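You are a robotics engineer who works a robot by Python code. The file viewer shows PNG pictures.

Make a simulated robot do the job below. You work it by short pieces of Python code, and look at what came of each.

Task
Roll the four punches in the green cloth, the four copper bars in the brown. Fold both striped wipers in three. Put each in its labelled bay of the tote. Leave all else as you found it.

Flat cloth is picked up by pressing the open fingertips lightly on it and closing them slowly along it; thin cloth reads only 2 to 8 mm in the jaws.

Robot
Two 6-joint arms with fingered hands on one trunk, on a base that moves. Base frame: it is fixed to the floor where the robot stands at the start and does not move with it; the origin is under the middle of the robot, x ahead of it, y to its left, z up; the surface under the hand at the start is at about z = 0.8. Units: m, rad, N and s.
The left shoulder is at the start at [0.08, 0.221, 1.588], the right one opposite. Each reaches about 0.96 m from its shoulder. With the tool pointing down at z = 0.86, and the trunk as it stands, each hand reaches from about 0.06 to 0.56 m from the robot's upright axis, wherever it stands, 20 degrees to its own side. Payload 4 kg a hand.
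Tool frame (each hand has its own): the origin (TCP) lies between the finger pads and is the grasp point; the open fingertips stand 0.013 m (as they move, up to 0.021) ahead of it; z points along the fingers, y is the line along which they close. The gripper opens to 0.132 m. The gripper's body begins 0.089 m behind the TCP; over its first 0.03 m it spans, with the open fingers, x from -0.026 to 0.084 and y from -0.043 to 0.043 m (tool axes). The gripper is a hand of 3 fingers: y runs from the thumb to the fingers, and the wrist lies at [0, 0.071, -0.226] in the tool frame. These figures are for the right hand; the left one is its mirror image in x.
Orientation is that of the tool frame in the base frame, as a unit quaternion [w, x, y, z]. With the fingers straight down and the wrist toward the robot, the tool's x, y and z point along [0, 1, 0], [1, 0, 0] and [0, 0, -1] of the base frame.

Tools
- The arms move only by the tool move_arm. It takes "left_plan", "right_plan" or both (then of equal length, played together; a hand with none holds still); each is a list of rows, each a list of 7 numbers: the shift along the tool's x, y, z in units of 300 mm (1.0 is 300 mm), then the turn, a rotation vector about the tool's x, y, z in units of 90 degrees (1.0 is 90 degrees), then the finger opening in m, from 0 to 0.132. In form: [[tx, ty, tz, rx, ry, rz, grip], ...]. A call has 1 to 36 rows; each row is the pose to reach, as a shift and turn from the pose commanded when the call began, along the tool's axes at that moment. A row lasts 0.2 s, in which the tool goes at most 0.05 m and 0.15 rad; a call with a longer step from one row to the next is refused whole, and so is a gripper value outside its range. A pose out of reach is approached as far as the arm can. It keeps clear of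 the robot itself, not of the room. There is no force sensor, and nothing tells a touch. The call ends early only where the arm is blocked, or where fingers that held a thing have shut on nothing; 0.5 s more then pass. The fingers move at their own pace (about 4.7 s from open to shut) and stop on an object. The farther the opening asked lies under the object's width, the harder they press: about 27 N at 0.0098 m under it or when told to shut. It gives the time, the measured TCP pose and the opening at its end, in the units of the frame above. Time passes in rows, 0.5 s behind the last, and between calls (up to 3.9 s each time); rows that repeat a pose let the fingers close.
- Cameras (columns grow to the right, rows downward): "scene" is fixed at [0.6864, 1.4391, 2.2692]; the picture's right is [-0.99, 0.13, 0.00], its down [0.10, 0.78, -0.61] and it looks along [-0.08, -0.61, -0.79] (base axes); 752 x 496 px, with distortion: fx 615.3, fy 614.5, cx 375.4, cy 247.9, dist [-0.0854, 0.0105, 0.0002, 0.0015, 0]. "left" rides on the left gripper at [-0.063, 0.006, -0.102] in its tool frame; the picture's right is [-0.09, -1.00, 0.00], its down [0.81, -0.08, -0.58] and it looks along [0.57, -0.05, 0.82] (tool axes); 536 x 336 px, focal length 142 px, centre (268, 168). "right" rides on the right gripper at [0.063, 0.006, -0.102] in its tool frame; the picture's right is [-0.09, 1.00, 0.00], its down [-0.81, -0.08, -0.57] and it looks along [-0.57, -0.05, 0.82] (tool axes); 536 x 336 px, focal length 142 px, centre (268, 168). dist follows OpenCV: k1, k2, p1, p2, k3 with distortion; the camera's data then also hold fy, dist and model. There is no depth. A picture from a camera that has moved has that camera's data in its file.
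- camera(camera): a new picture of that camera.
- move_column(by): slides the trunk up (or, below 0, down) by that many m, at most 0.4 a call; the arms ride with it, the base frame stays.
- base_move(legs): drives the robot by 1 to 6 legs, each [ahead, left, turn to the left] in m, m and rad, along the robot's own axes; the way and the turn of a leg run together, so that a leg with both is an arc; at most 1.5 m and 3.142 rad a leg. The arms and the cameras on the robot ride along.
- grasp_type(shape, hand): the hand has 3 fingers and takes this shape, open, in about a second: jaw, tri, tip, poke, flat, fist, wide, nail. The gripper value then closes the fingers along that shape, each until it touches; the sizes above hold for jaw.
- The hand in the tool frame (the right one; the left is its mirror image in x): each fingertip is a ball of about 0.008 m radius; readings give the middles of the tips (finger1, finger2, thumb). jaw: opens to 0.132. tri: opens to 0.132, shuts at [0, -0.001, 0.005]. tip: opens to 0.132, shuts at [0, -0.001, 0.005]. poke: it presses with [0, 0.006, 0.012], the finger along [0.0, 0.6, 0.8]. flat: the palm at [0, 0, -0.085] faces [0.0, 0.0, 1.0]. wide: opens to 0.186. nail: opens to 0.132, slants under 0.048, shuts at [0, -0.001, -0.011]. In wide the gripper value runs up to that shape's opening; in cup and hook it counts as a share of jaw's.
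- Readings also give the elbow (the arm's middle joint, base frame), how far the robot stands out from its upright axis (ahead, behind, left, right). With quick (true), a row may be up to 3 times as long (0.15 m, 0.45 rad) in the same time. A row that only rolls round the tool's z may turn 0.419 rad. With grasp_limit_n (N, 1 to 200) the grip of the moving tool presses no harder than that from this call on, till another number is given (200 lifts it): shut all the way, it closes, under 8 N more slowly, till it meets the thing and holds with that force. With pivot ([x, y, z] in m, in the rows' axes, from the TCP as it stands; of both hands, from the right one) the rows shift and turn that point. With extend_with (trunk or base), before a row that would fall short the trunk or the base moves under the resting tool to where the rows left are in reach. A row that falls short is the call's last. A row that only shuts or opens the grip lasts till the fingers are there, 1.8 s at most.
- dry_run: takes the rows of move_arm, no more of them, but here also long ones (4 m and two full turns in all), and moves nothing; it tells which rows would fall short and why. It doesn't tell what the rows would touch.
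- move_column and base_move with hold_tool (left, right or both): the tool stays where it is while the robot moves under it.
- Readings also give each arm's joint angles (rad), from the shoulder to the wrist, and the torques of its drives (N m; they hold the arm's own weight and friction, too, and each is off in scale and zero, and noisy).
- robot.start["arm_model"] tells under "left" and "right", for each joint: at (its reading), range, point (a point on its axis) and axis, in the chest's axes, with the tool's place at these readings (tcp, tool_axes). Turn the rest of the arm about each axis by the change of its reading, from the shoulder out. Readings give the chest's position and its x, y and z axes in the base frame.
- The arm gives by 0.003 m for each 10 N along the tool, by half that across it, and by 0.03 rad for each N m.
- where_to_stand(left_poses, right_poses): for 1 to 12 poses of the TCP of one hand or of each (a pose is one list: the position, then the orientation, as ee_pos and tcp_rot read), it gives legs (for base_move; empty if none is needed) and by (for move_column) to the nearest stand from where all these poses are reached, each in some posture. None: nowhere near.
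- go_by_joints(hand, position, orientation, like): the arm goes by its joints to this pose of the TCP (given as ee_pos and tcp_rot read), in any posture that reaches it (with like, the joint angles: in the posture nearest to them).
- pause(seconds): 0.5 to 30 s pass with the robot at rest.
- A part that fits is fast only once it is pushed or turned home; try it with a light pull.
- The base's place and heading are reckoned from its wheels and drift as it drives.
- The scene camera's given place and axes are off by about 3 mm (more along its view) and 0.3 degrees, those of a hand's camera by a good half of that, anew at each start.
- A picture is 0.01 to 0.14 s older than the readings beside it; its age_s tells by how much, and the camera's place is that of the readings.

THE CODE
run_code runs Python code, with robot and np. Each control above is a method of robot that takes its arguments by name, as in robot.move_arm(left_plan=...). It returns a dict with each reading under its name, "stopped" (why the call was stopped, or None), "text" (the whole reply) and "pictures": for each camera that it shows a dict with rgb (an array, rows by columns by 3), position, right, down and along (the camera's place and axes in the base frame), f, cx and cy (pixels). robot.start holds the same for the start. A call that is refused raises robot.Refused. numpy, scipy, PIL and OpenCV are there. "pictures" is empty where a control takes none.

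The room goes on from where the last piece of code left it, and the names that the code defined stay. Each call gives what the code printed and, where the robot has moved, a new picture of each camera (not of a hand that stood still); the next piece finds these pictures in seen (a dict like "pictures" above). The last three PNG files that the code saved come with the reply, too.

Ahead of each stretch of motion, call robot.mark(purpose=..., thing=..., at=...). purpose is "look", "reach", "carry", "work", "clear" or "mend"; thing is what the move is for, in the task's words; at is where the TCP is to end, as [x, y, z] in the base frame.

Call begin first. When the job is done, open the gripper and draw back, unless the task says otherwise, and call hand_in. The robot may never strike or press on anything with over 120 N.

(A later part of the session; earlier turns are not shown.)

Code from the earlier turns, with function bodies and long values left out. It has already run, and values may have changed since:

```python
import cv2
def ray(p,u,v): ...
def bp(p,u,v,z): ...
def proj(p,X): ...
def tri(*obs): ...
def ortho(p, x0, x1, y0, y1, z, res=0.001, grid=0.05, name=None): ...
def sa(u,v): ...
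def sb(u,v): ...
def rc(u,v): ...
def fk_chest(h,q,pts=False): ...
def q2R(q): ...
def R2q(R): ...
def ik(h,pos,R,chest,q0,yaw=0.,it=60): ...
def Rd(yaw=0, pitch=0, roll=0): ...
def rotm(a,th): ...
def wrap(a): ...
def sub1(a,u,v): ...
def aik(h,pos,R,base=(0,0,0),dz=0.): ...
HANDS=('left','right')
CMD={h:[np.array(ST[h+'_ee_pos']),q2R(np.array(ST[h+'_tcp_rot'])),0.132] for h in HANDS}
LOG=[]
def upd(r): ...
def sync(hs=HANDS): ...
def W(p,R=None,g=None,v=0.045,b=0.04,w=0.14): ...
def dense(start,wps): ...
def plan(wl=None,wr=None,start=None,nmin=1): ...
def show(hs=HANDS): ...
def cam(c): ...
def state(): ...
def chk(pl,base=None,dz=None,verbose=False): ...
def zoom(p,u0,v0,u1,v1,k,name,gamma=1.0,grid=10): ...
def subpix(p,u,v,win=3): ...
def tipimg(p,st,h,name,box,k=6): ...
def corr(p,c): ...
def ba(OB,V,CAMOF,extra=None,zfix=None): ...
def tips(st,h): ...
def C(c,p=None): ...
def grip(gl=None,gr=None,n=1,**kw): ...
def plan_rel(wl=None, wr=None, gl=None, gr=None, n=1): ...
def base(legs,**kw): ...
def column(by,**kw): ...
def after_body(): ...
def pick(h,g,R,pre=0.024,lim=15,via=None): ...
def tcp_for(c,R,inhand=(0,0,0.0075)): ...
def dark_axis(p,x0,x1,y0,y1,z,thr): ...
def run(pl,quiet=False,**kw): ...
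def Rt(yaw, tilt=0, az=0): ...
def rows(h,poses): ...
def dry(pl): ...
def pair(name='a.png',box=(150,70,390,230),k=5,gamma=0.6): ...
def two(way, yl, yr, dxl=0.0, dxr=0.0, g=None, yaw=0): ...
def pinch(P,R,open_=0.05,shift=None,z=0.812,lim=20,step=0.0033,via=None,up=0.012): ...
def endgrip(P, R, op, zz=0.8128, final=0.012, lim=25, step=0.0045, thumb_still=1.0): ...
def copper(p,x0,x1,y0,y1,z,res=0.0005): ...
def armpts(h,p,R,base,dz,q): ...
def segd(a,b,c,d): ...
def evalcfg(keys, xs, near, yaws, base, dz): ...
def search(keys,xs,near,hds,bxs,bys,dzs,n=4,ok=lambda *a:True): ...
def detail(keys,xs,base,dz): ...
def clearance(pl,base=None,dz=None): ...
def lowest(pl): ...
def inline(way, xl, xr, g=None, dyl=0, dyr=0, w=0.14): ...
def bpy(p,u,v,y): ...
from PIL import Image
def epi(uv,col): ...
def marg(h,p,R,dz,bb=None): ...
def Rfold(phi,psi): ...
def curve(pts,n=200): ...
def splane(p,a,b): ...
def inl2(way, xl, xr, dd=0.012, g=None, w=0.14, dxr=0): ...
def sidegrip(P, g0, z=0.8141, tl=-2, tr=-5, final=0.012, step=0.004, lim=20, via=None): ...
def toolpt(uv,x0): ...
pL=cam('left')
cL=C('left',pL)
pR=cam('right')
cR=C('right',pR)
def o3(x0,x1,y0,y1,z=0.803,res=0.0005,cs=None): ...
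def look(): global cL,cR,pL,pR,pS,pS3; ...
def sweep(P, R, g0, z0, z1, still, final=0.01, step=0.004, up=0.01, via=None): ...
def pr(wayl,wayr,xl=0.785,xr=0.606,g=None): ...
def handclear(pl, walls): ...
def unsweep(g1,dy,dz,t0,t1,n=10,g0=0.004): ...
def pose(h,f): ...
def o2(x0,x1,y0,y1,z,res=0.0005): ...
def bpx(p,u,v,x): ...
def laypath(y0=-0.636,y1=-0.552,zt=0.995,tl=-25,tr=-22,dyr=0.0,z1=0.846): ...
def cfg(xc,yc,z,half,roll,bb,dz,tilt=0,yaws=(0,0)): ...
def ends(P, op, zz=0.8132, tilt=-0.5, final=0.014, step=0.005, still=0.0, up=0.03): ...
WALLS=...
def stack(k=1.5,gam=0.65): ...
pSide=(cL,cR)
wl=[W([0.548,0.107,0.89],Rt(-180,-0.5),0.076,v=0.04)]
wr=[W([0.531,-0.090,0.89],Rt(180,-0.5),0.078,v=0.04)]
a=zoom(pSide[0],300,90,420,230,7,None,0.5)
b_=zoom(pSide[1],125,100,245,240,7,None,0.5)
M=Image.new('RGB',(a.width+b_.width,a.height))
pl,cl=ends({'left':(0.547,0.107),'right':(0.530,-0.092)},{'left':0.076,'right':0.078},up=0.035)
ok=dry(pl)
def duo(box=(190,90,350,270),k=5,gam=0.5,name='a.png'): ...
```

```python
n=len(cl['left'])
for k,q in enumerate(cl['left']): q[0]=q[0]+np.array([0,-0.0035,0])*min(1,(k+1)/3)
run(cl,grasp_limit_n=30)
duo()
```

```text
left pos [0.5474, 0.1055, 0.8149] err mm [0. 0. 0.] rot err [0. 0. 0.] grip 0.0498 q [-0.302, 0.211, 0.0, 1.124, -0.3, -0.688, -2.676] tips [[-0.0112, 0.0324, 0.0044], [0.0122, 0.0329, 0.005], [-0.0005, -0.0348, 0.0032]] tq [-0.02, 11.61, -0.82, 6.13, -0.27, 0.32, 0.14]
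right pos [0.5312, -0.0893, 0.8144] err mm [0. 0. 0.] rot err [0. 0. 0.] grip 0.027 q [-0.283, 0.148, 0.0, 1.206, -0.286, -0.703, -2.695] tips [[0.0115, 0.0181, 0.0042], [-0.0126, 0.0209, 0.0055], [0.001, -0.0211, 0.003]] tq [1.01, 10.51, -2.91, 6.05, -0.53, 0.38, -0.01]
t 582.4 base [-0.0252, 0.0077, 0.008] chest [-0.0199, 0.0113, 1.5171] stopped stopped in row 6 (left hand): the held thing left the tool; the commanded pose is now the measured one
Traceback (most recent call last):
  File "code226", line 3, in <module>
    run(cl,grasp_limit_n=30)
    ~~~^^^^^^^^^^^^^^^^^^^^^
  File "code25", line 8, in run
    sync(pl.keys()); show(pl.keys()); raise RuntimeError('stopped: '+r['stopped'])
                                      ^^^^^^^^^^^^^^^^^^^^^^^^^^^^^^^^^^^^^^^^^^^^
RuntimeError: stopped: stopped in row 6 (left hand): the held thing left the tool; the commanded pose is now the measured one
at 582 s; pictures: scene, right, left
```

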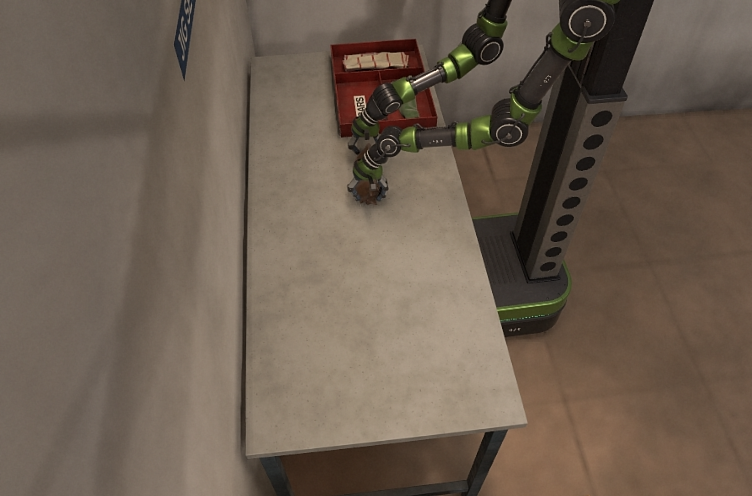

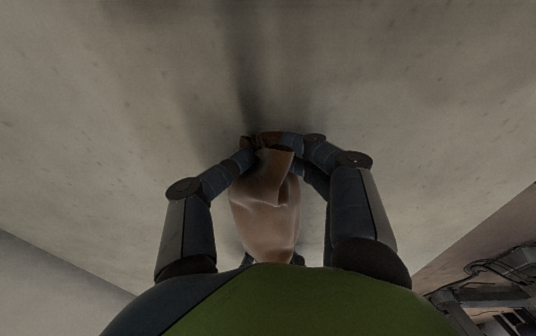

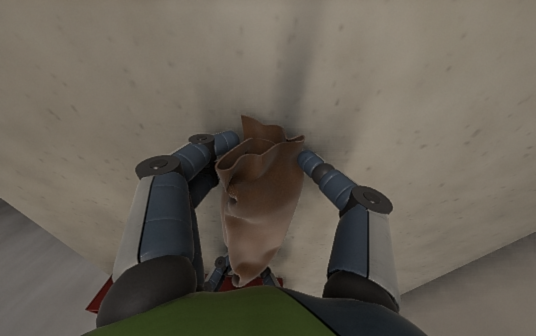

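```python
duo(); print(CMD['left'][0],CMD['left'][2],CMD['right'][0],CMD['right'][2]); print(LOG[-1]['text'][:600])
```

```text
[0.5474 0.1055 0.8149] 0.0 [ 0.5312 -0.0893  0.8144] 0.0
time_s: 582.4
left_ee_pos: [0.5474, 0.1055, 0.8149]
left_tcp_rot: [0.002, 0.708, -0.706, -0.002]
left_grip_width: 0.0498
left_shape: jaw
left_fingertips: [[-0.0112, 0.0324, 0.0044], [0.0122, 0.0329, 0.005], [-0.0005, -0.0348, 0.0032]]
left_joint angles: [-0.302, 0.211, 0.0, 1.124, -0.3, -0.688, -2.676]
left_joint torques: [-0.02, 11.61, -0.82, 6.13, -0.27, 0.32, 0.14]
left_elbow: [0.166, 0.199, 1.159]
right_ee_pos: [0.5312, -0.0893, 0.8144]
right_tcp_rot: [-0.002, -0.707, 0.707, 0.002]
right_grip_width: 0.027
right_shape: jaw
right_fingertips: [[0.0115, 0.0181, 0.0042], [-0.0126, 0.0209, 0.005
at 582 s; pictures: a.png
```

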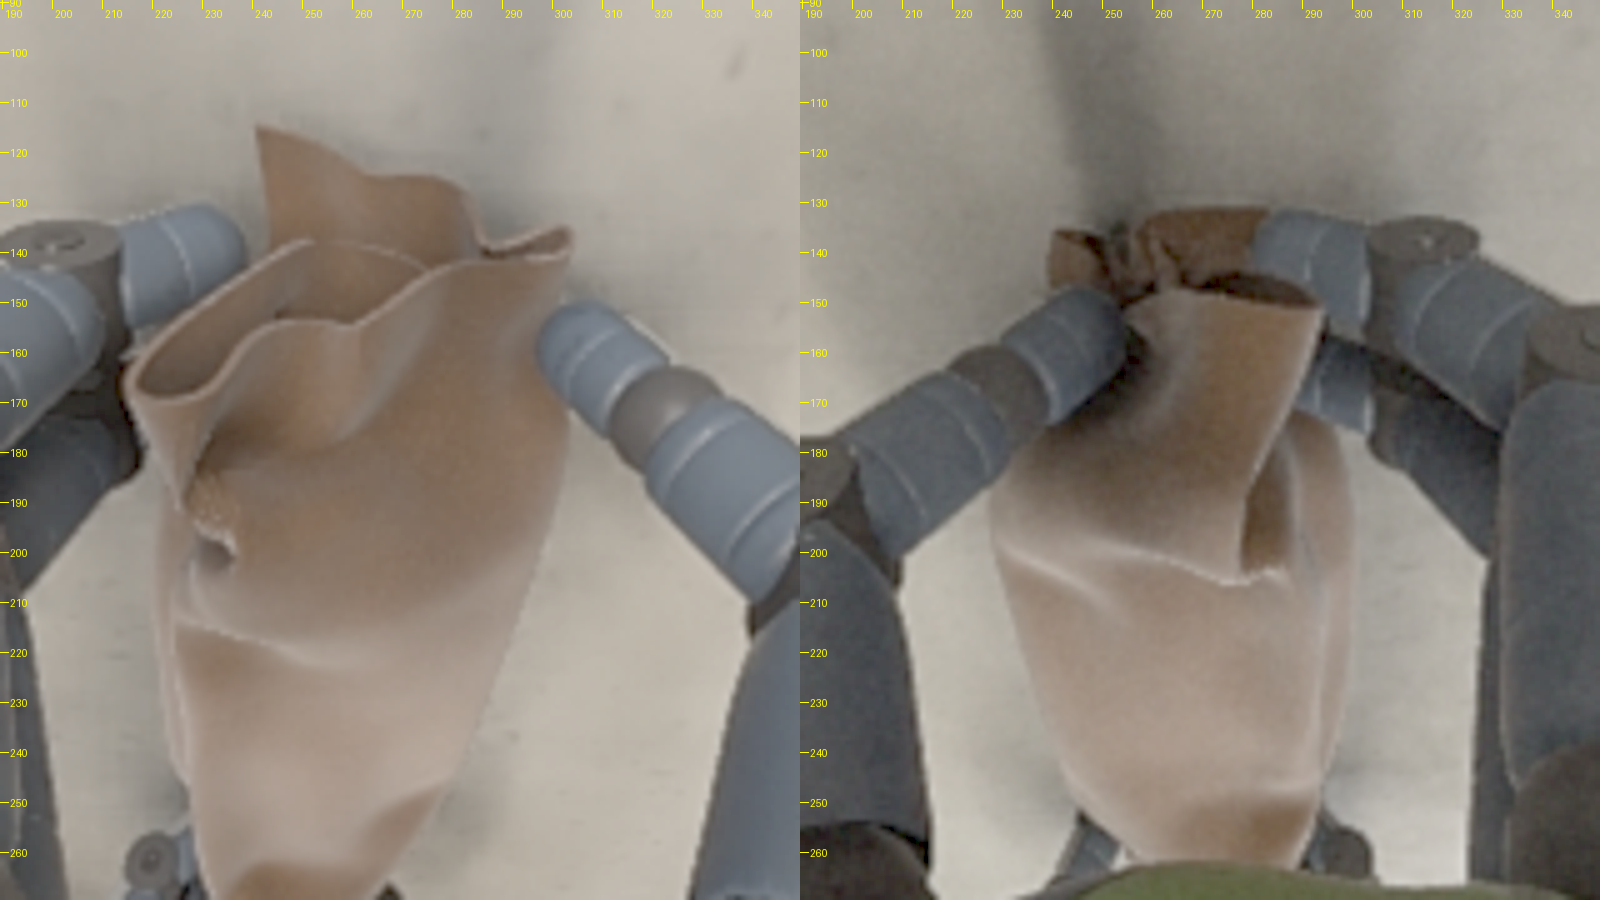

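```python
cl={h:[] for h in HANDS}; n=8
for k in range(1,n+1):
    f=k/n
    cl['left'].append([np.array([0.5474+0.009*f,0.1040,0.8130]),Rt(-180,-0.5-1.0*f),0.0498+(0.014-0.0498)*f])
    cl['right'].append([np.array([0.5312+0.003*f,-0.0905,0.8130]),Rt(180,-0.5-1.0*f),0.027+(0.014-0.027)*min(1,f*2)])
for h in HANDS: cl[h].append([cl[h][-1][0],cl[h][-1][1],0.0])
run(cl,grasp_limit_n=30)
duo()
```

```text
rows 9
left pos [0.5563, 0.1038, 0.8134] err mm [-0.1 -0.2  0.4] rot err [ 0.1 -0.1  0.2] grip 0.0102 q [-0.297, 0.255, 0.0, 1.063, -0.29, -0.684, -2.686] tips [[-0.0117, 0.0069, 0.0025], [0.0126, 0.0085, 0.003], [-0.0003, -0.0058, -0.0002]] tq [0.2, 12.17, -0.74, 5.96, -0.34, 0.52, 0.14]
right pos [0.5334, -0.0901, 0.8135] err mm [-0.8  0.4  0.5] rot err [ 0.2 -0.1  0.2] grip 0.009 q [-0.272, 0.166, 0.0, 1.185, -0.258, -0.71, -2.723] tips [[0.0122, 0.0055, 0.0031], [-0.0123, 0.009, 0.004], [0.0001, -0.0078, 0.0008]] tq [1.85, 11.57, -3.01, 5.24, -0.55, 0.46, -0.15]
t 585.1 base [-0.0252, 0.0077, 0.008] chest [-0.0206, 0.0112, 1.5171] stopped None
at 585 s; pictures: scene, right, left, a.png
```

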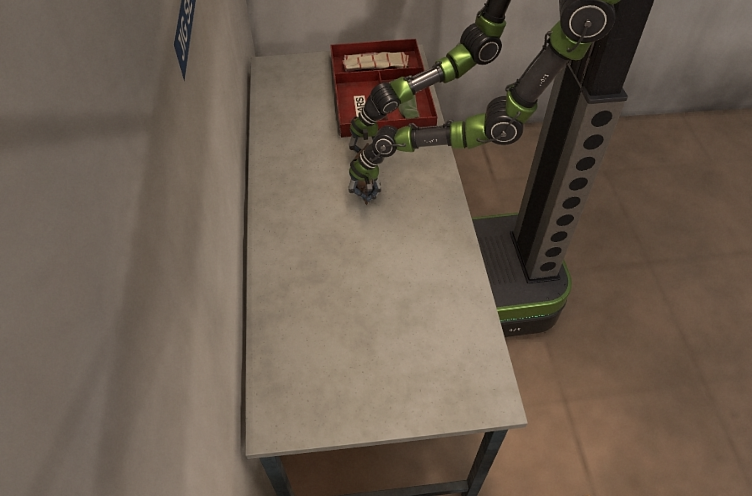

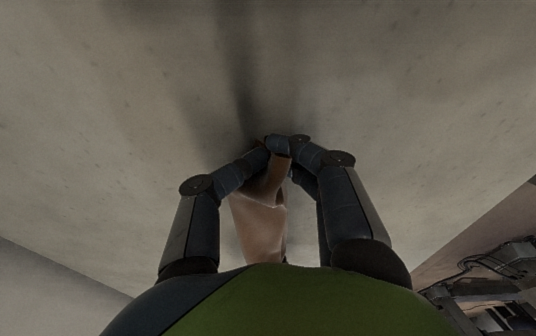

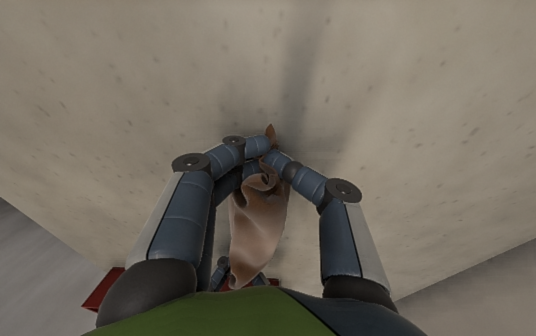

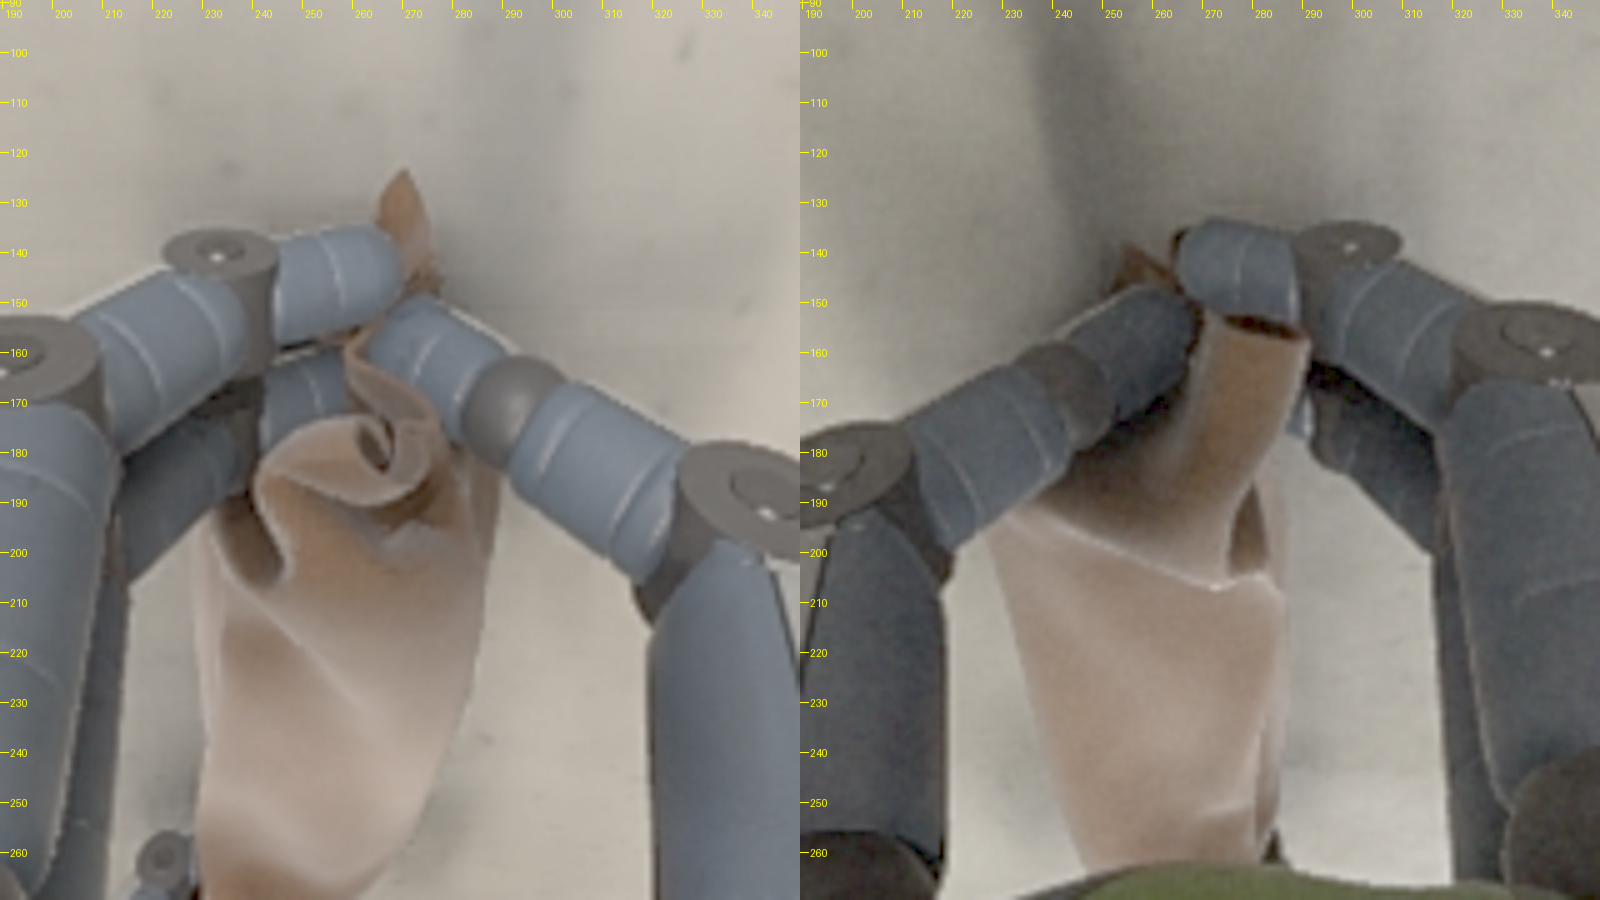

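```python
robot.mark(purpose='carry',thing='brown roll with the copper bars',at=[0.545,0.097,0.85])
wl=[W([0.553,0.0995,0.826],None,v=0.008,b=0.006),W([0.545,0.097,0.85],None,v=0.012)]
wr=[W([0.534,-0.086,0.826],None,v=0.008,b=0.006),W([0.533,-0.0835,0.85],None,v=0.012)]
pl=plan(wl,wr); run(pl,grasp_limit_n=30)
duo(); pB1=(cam('left'),cam('right'))
zoom(cam('scene'),330,120,420,220,8,'s.png',0.7)
```

```text
rows 5
left pos [0.5453, 0.0967, 0.8501] err mm [ 0.3 -0.3  0.1] rot err [ 0.2 -0.1  0.2] grip 0.0087 q [-0.323, 0.188, 0.0, 1.267, -0.272, -0.824, -2.705] tips [[-0.0117, 0.0063, 0.0031], [0.0121, 0.0085, 0.0036], [-0.0003, -0.0058, -0.0002]] tq [-0.06, 14.77, -0.53, 8.27, -0.39, 0.53, 0.15]
right pos [0.5328, -0.0836, 0.8487] err mm [-0.2 -0.1 -1.3] rot err [0.1 0.  0.2] grip 0.0072 q [-0.29, 0.136, 0.0, 1.332, -0.248, -0.831, -2.738] tips [[0.0122, 0.0055, 0.0031], [-0.0115, 0.006, 0.0044], [0.0001, -0.0078, 0.0008]] tq [1.79, 14.38, -3.12, 8.68, -0.75, 0.67, -0.15]
t 587.4 base [-0.0253, 0.0078, 0.008] chest [-0.018, 0.0113, 1.5171] stopped None
at 588 s; pictures: scene, right, left, a.png, s.png
```

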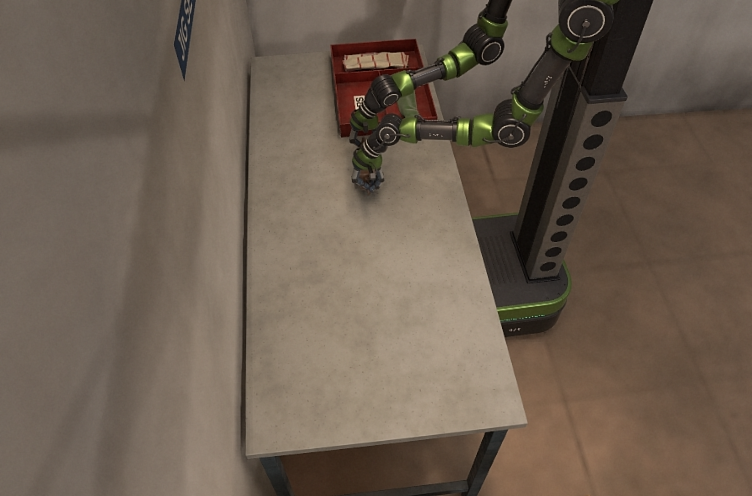

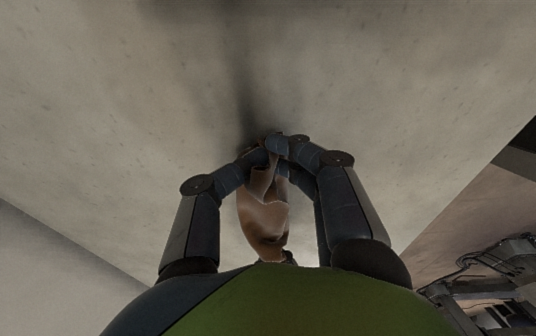

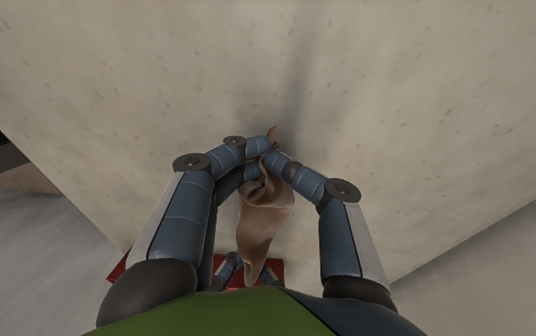

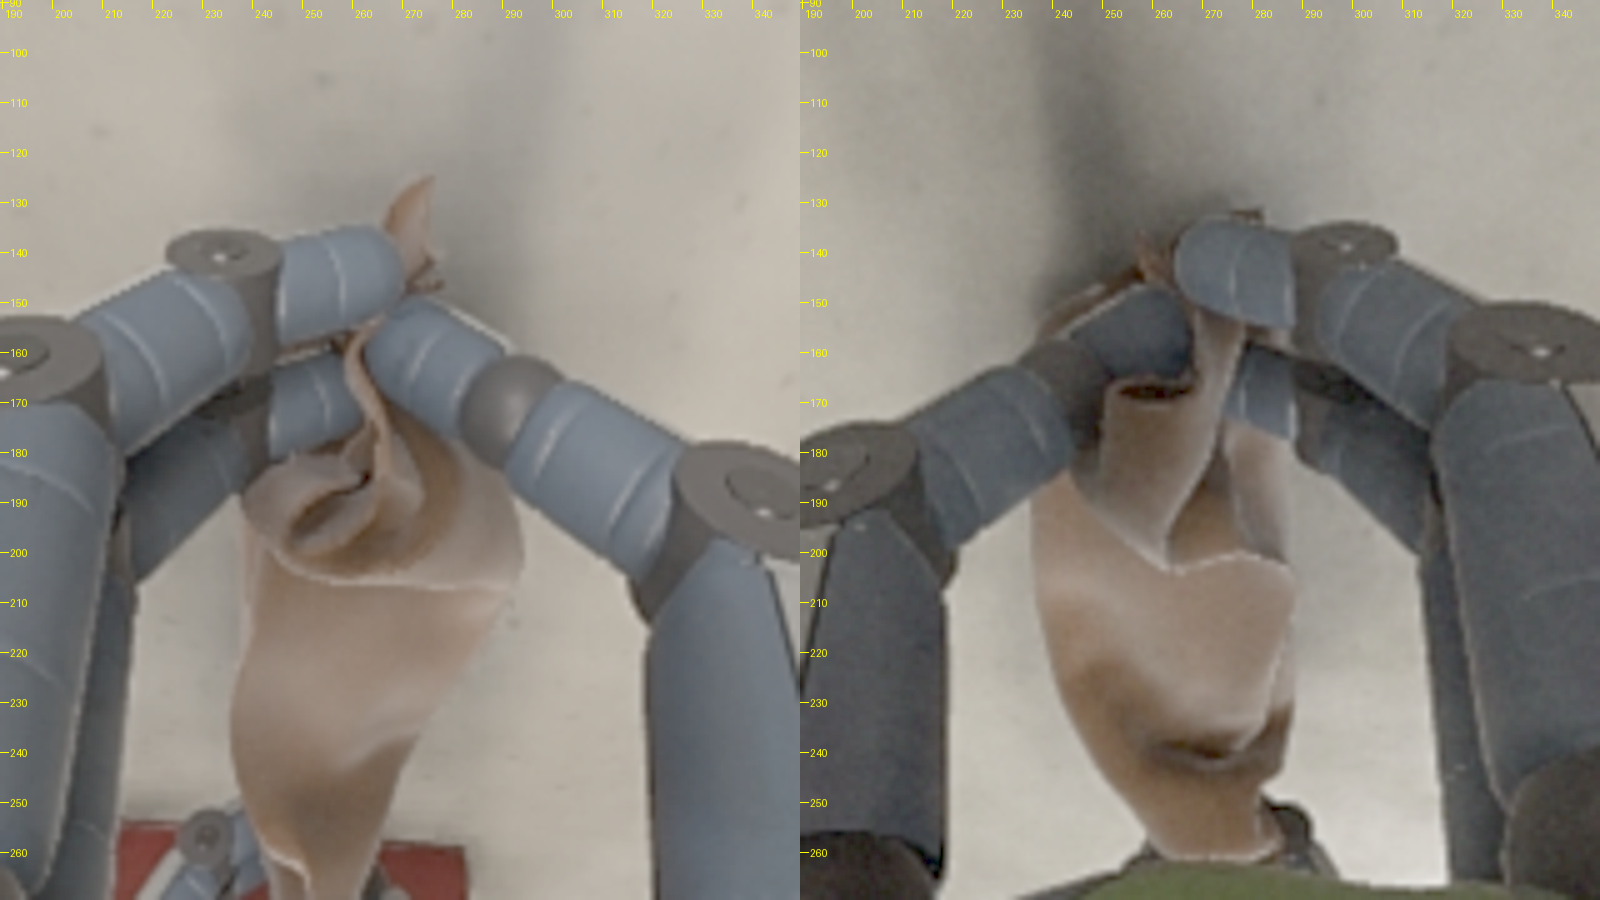

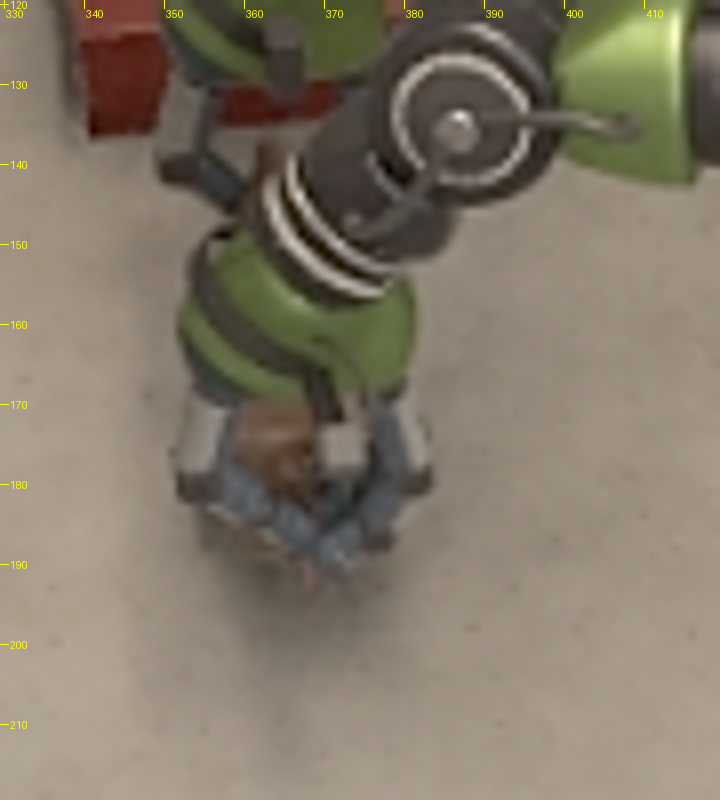

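```python
r=robot.pause(seconds=3); upd(r); show()
pB2=(cam('left'),cam('right'))
ims=[]
for a,b_ in zip(pB1,pB2):
    A=cv2.cvtColor(a['rgb'],cv2.COLOR_RGB2GRAY); B=cv2.cvtColor(b_['rgb'],cv2.COLOR_RGB2GRAY)
    ims+= [zoom(a,225,115,305,225,6,None,0.5),zoom(b_,225,115,305,225,6,None,0.5)]
    A=cv2.resize(A[110:260,220:310],None,fx=3,fy=3,interpolation=cv2.INTER_CUBIC); B=cv2.resize(B[110:260,220:310],None,fx=3,fy=3,interpolation=cv2.INTER_CUBIC)
    fl=cv2.calcOpticalFlowFarneback(A,B,None,0.5,3,31,5,7,1.5,0)/3
    for (u,v) in ((270,135),(262,160),(262,175),(255,195),(265,205),(262,235),(258,150)):
        print((u,v),fl[(v-110)*3,(u-220)*3].round(2),end=' ')
    print()
M=Image.new('RGB',(ims[0].width*4,ims[0].height))
for i,im in enumerate(ims): M.paste(im,(i*im.width,0))
M.save('a.png')
```

```text
left pos [0.5453, 0.0965, 0.85] err mm [ 0.3 -0.5  0. ] rot err [ 0.2 -0.1  0.2] grip 0.0087 q [-0.323, 0.188, 0.0, 1.267, -0.272, -0.824, -2.705] tips [[-0.0117, 0.0063, 0.0031], [0.0121, 0.0085, 0.0036], [-0.0003, -0.0058, -0.0002]] tq [0.2, 14.37, -0.9, 8.45, -0.47, 0.59, 0.07]
right pos [0.5328, -0.0836, 0.8486] err mm [-0.2 -0.1 -1.4] rot err [0.1 0.  0.2] grip 0.0072 q [-0.29, 0.136, 0.0, 1.332, -0.248, -0.831, -2.738] tips [[0.0122, 0.0055, 0.0031], [-0.0115, 0.006, 0.0044], [-0.0004, -0.0069, 0.0008]] tq [1.56, 14.18, -2.95, 9.03, -0.8, 0.66, -0.18]
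t 594.9 base [-0.0252, 0.0078, 0.008] chest [-0.0179, 0.0113, 1.5171] stopped None
(270, 135) [ 0.02 -0.09] (262, 160) [0.02 0.04] (262, 175) [-0.16  0.09] (255, 195) [0.34 0.09] (265, 205) [ 0.76 -0.18] (262, 235) [-0.01 -0.04] (258, 150) [ 0.02 -0.  ] 
(270, 135) [-0.01 -0.03] (262, 160) [0.05 0.02] (262, 175) [-0.23  0.19] (255, 195) [0.1  0.09] (265, 205) [-0.01  0.04] (262, 235) [ 0.01 -0.07] (258, 150) [-0.07  0.09]
at 595 s; pictures: scene, a.png
```

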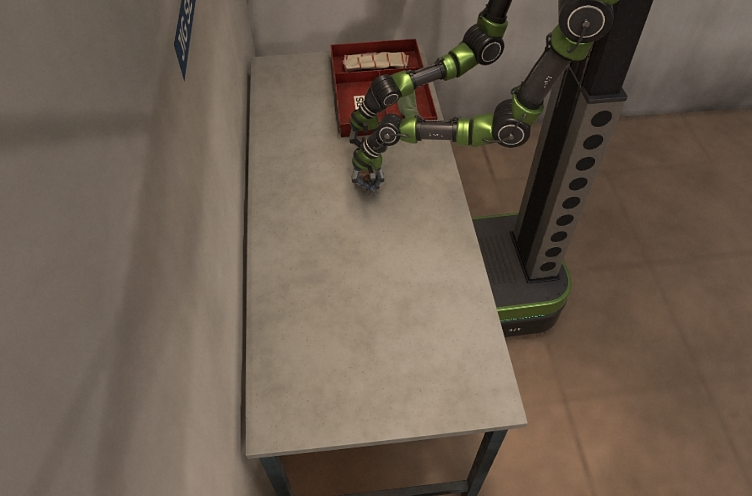

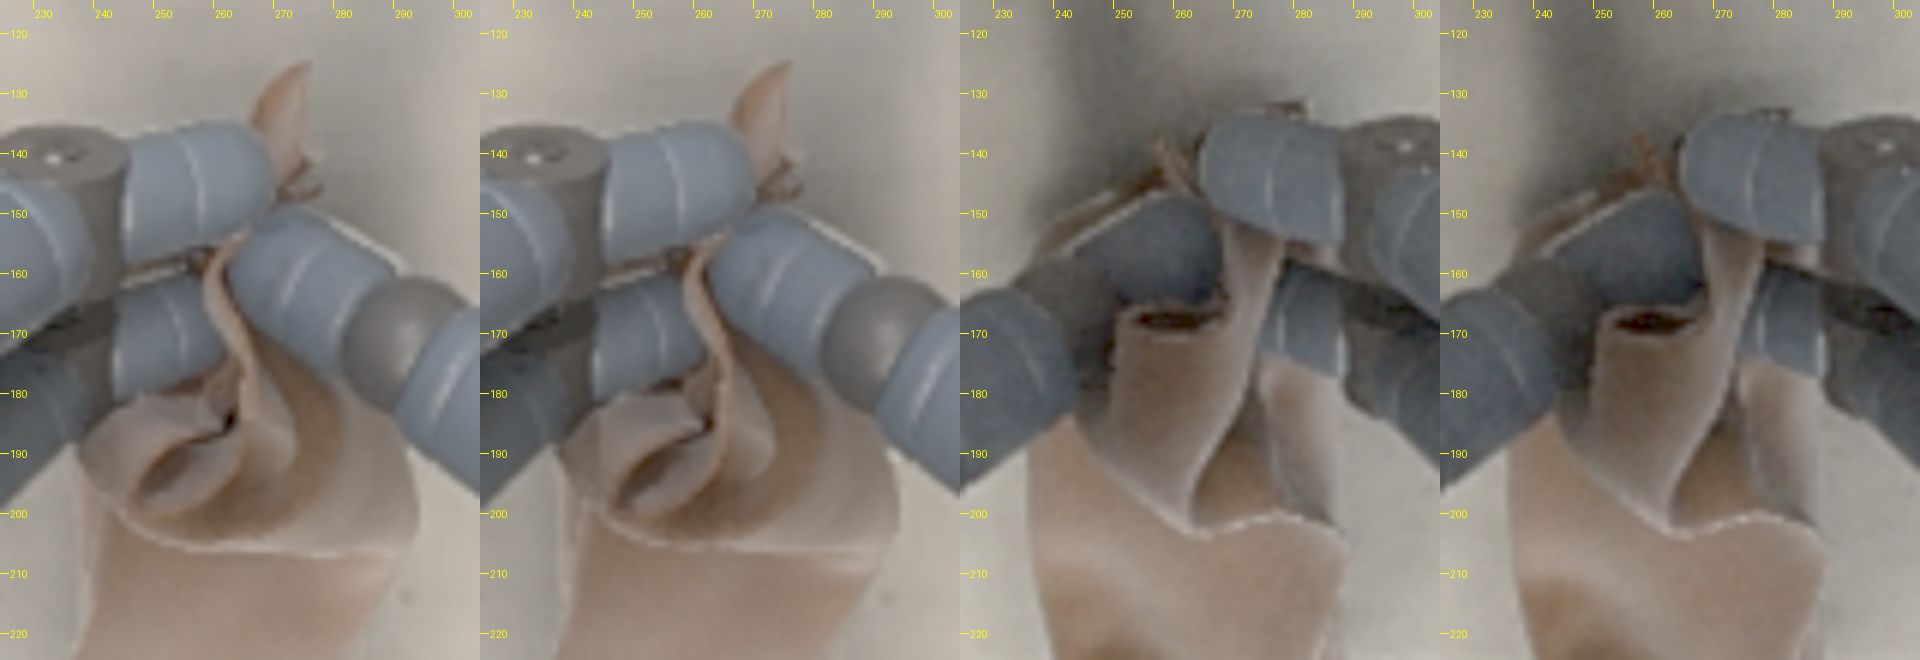

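```python
robot.mark(purpose='carry',thing='brown roll to the BARS bay',at=[0.518,-0.257,0.945])
wl=[W([0.519,0.097,0.945],None,v=0.018)]
wr=[W([0.517,-0.0835,0.945],None,v=0.018)]
pl=plan(wl,wr); chk(pl); run(pl,grasp_limit_n=30)
duo(box=(190,80,350,290),k=5)
zoom(cam('scene'),330,100,420,200,8,'s.png',0.7)
```

```text
left N 6 min margin 0.21 at 5 max joint step 0.08 end q [-0.33  0.11  0.    1.64 -0.22 -1.11 -2.79]
right N 6 min margin 0.20 at 5 max joint step 0.07 end q [-0.3   0.09  0.    1.67 -0.22 -1.12 -2.8 ]
rows 6
left pos [0.5195, 0.0969, 0.9451] err mm [ 0.5 -0.1  0.1] rot err [ 0.1 -0.1  0.2] grip 0.0087 q [-0.34, 0.099, 0.0, 1.656, -0.234, -1.119, -2.775] tips [[-0.0117, 0.0063, 0.0031], [0.0121, 0.0085, 0.0036], [-0.0003, -0.0058, -0.0002]] tq [0.13, 12.42, -0.62, 8.38, -0.51, 0.54, 0.06]
right pos [0.5176, -0.083, 0.9436] err mm [ 0.6  0.5 -1.4] rot err [0.1 0.  0.2] grip 0.0069 q [-0.304, 0.079, 0.0, 1.679, -0.211, -1.115, -2.803] tips [[0.0122, 0.0055, 0.0031], [-0.0115, 0.006, 0.0044], [-0.0004, -0.0069, 0.0008]] tq [1.41, 13.67, -3.04, 9.02, -0.8, 0.58, -0.21]
t 596.7 base [-0.0252, 0.0078, 0.008] chest [-0.0184, 0.0113, 1.5171] stopped None
at 597 s; pictures: scene, right, left, a.png, s.png
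```

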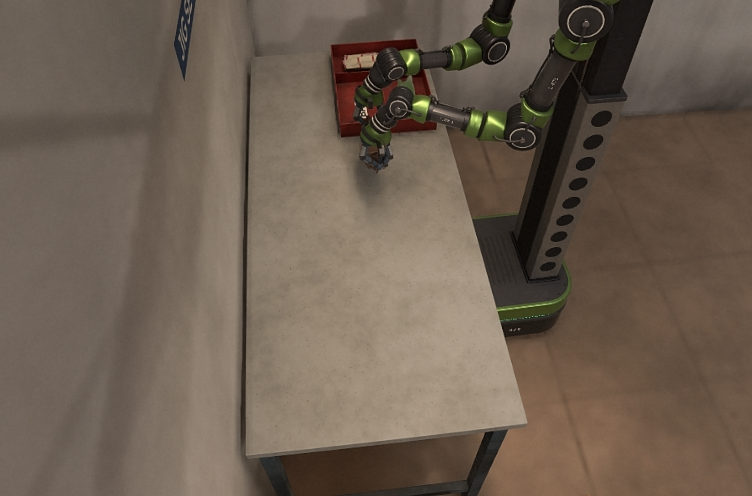

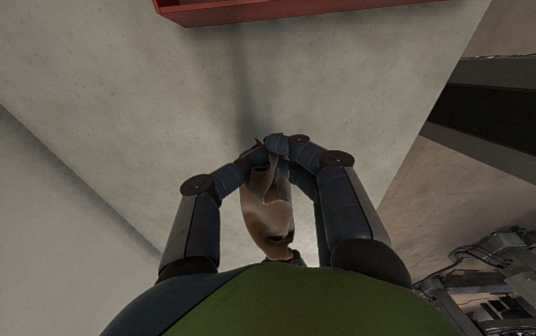

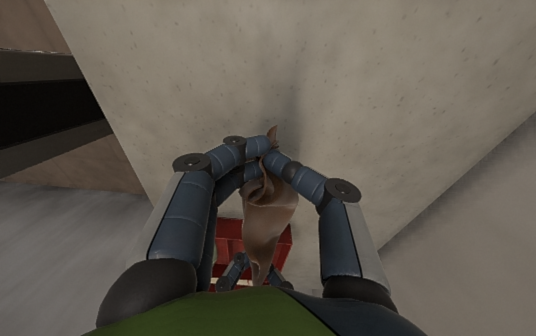

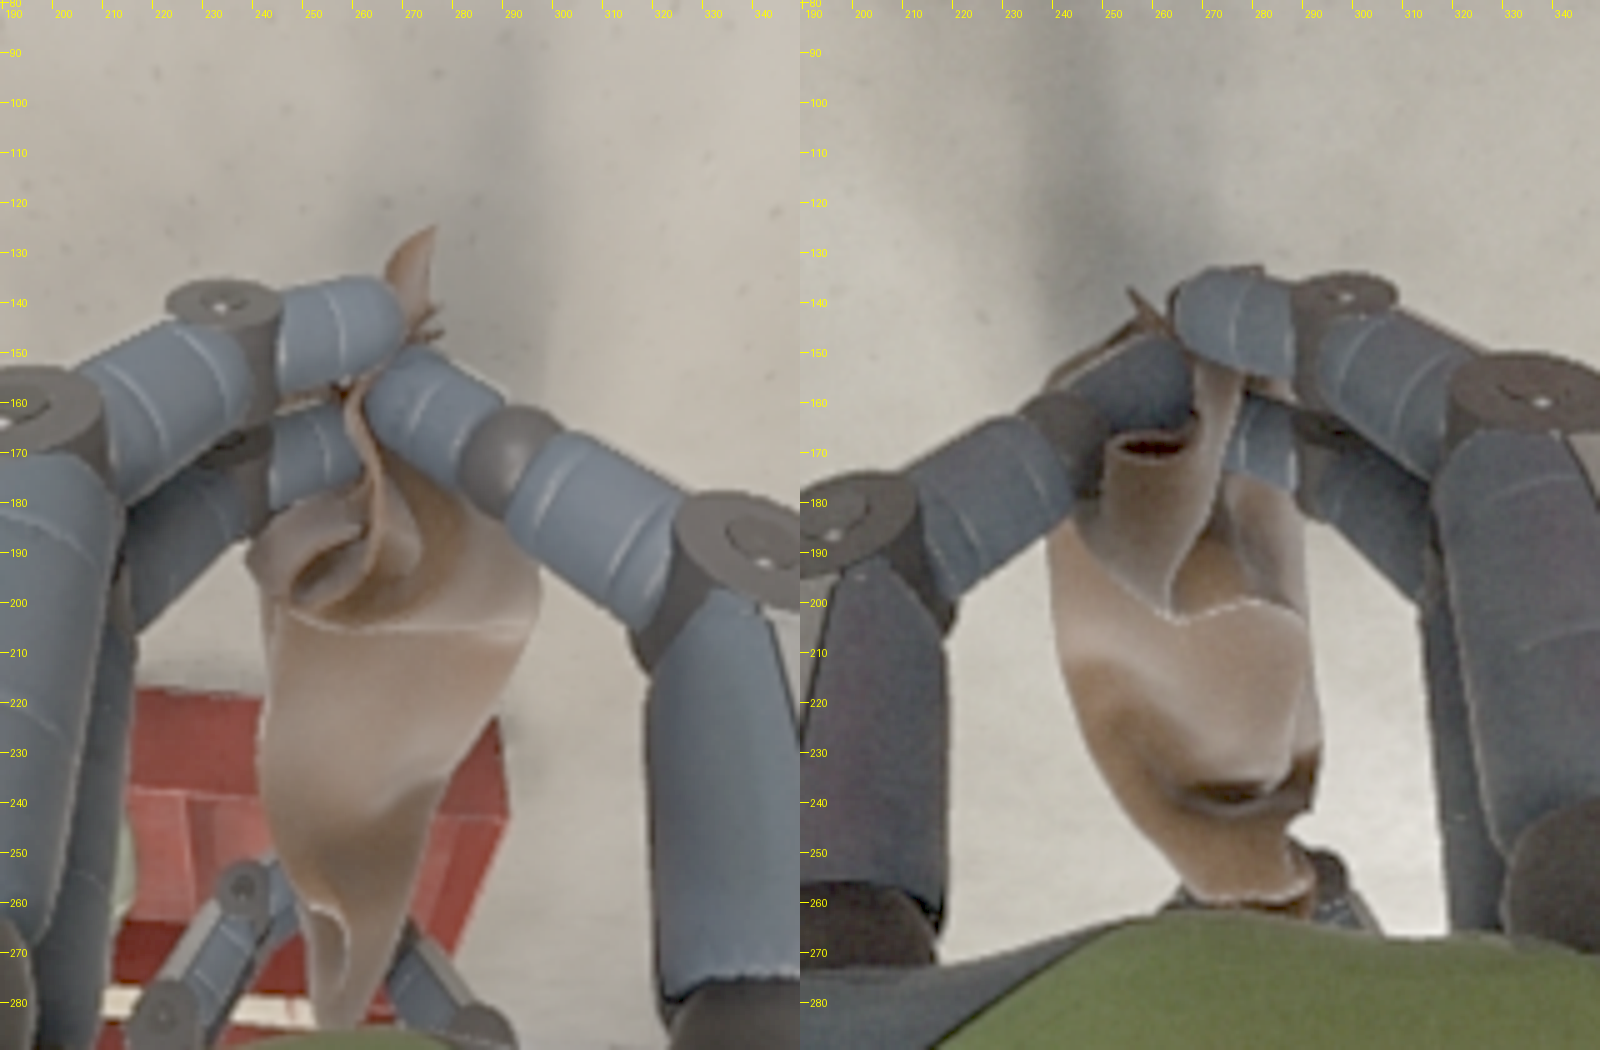

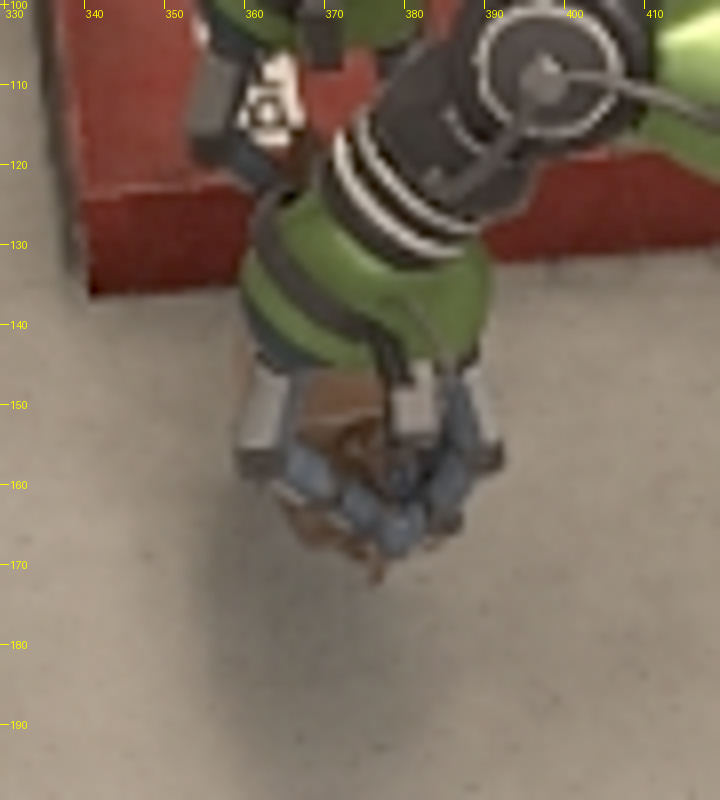

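```python
base([[0,-0.352,0]])
look()
ims=[ortho(c,0.40,0.64,-0.54,-0.14,z,res=0.0005,grid=0.02) for z in (0.85,0.86) for c in (cL,cR)]
w_,h_=ims[0].size
M=Image.new('RGB',(w_*2,h_*2))
for i,im in enumerate(ims): M.paste(Image.fromarray((255*(np.array(im)/255.)**0.7).astype(np.uint8)),((i%2)*w_,(i//2)*h_))
M.save('o.png')
duo(box=(190,80,350,290),k=4)
```

```text
stopped None
left pos [0.5224, -0.2573, 0.9452] err mm [0. 0. 0.] rot err [0. 0. 0.] grip 0.0087 q [-0.34, 0.101, 0.0, 1.656, -0.234, -1.121, -2.775] tips [[-0.0117, 0.0063, 0.0031], [0.0121, 0.0085, 0.0036], [-0.0003, -0.0058, -0.0002]] tq [0.5, 13.18, -0.48, 8.54, -0.5, 0.67, 0.05]
right pos [0.5208, -0.437, 0.9435] err mm [0. 0. 0.] rot err [0. 0. 0.] grip 0.0069 q [-0.304, 0.079, 0.0, 1.679, -0.211, -1.115, -2.803] tips [[0.0122, 0.0055, 0.0031], [-0.0115, 0.006, 0.0044], [-0.0004, -0.0069, 0.0008]] tq [1.64, 13.36, -3.03, 9.09, -0.86, 0.66, -0.2]
t 619.3 base [-0.0188, -0.3404, 0.004] chest [-0.0153, -0.3439, 1.5171] stopped None
at 620 s; pictures: scene, right, left, o.png, a.png
```

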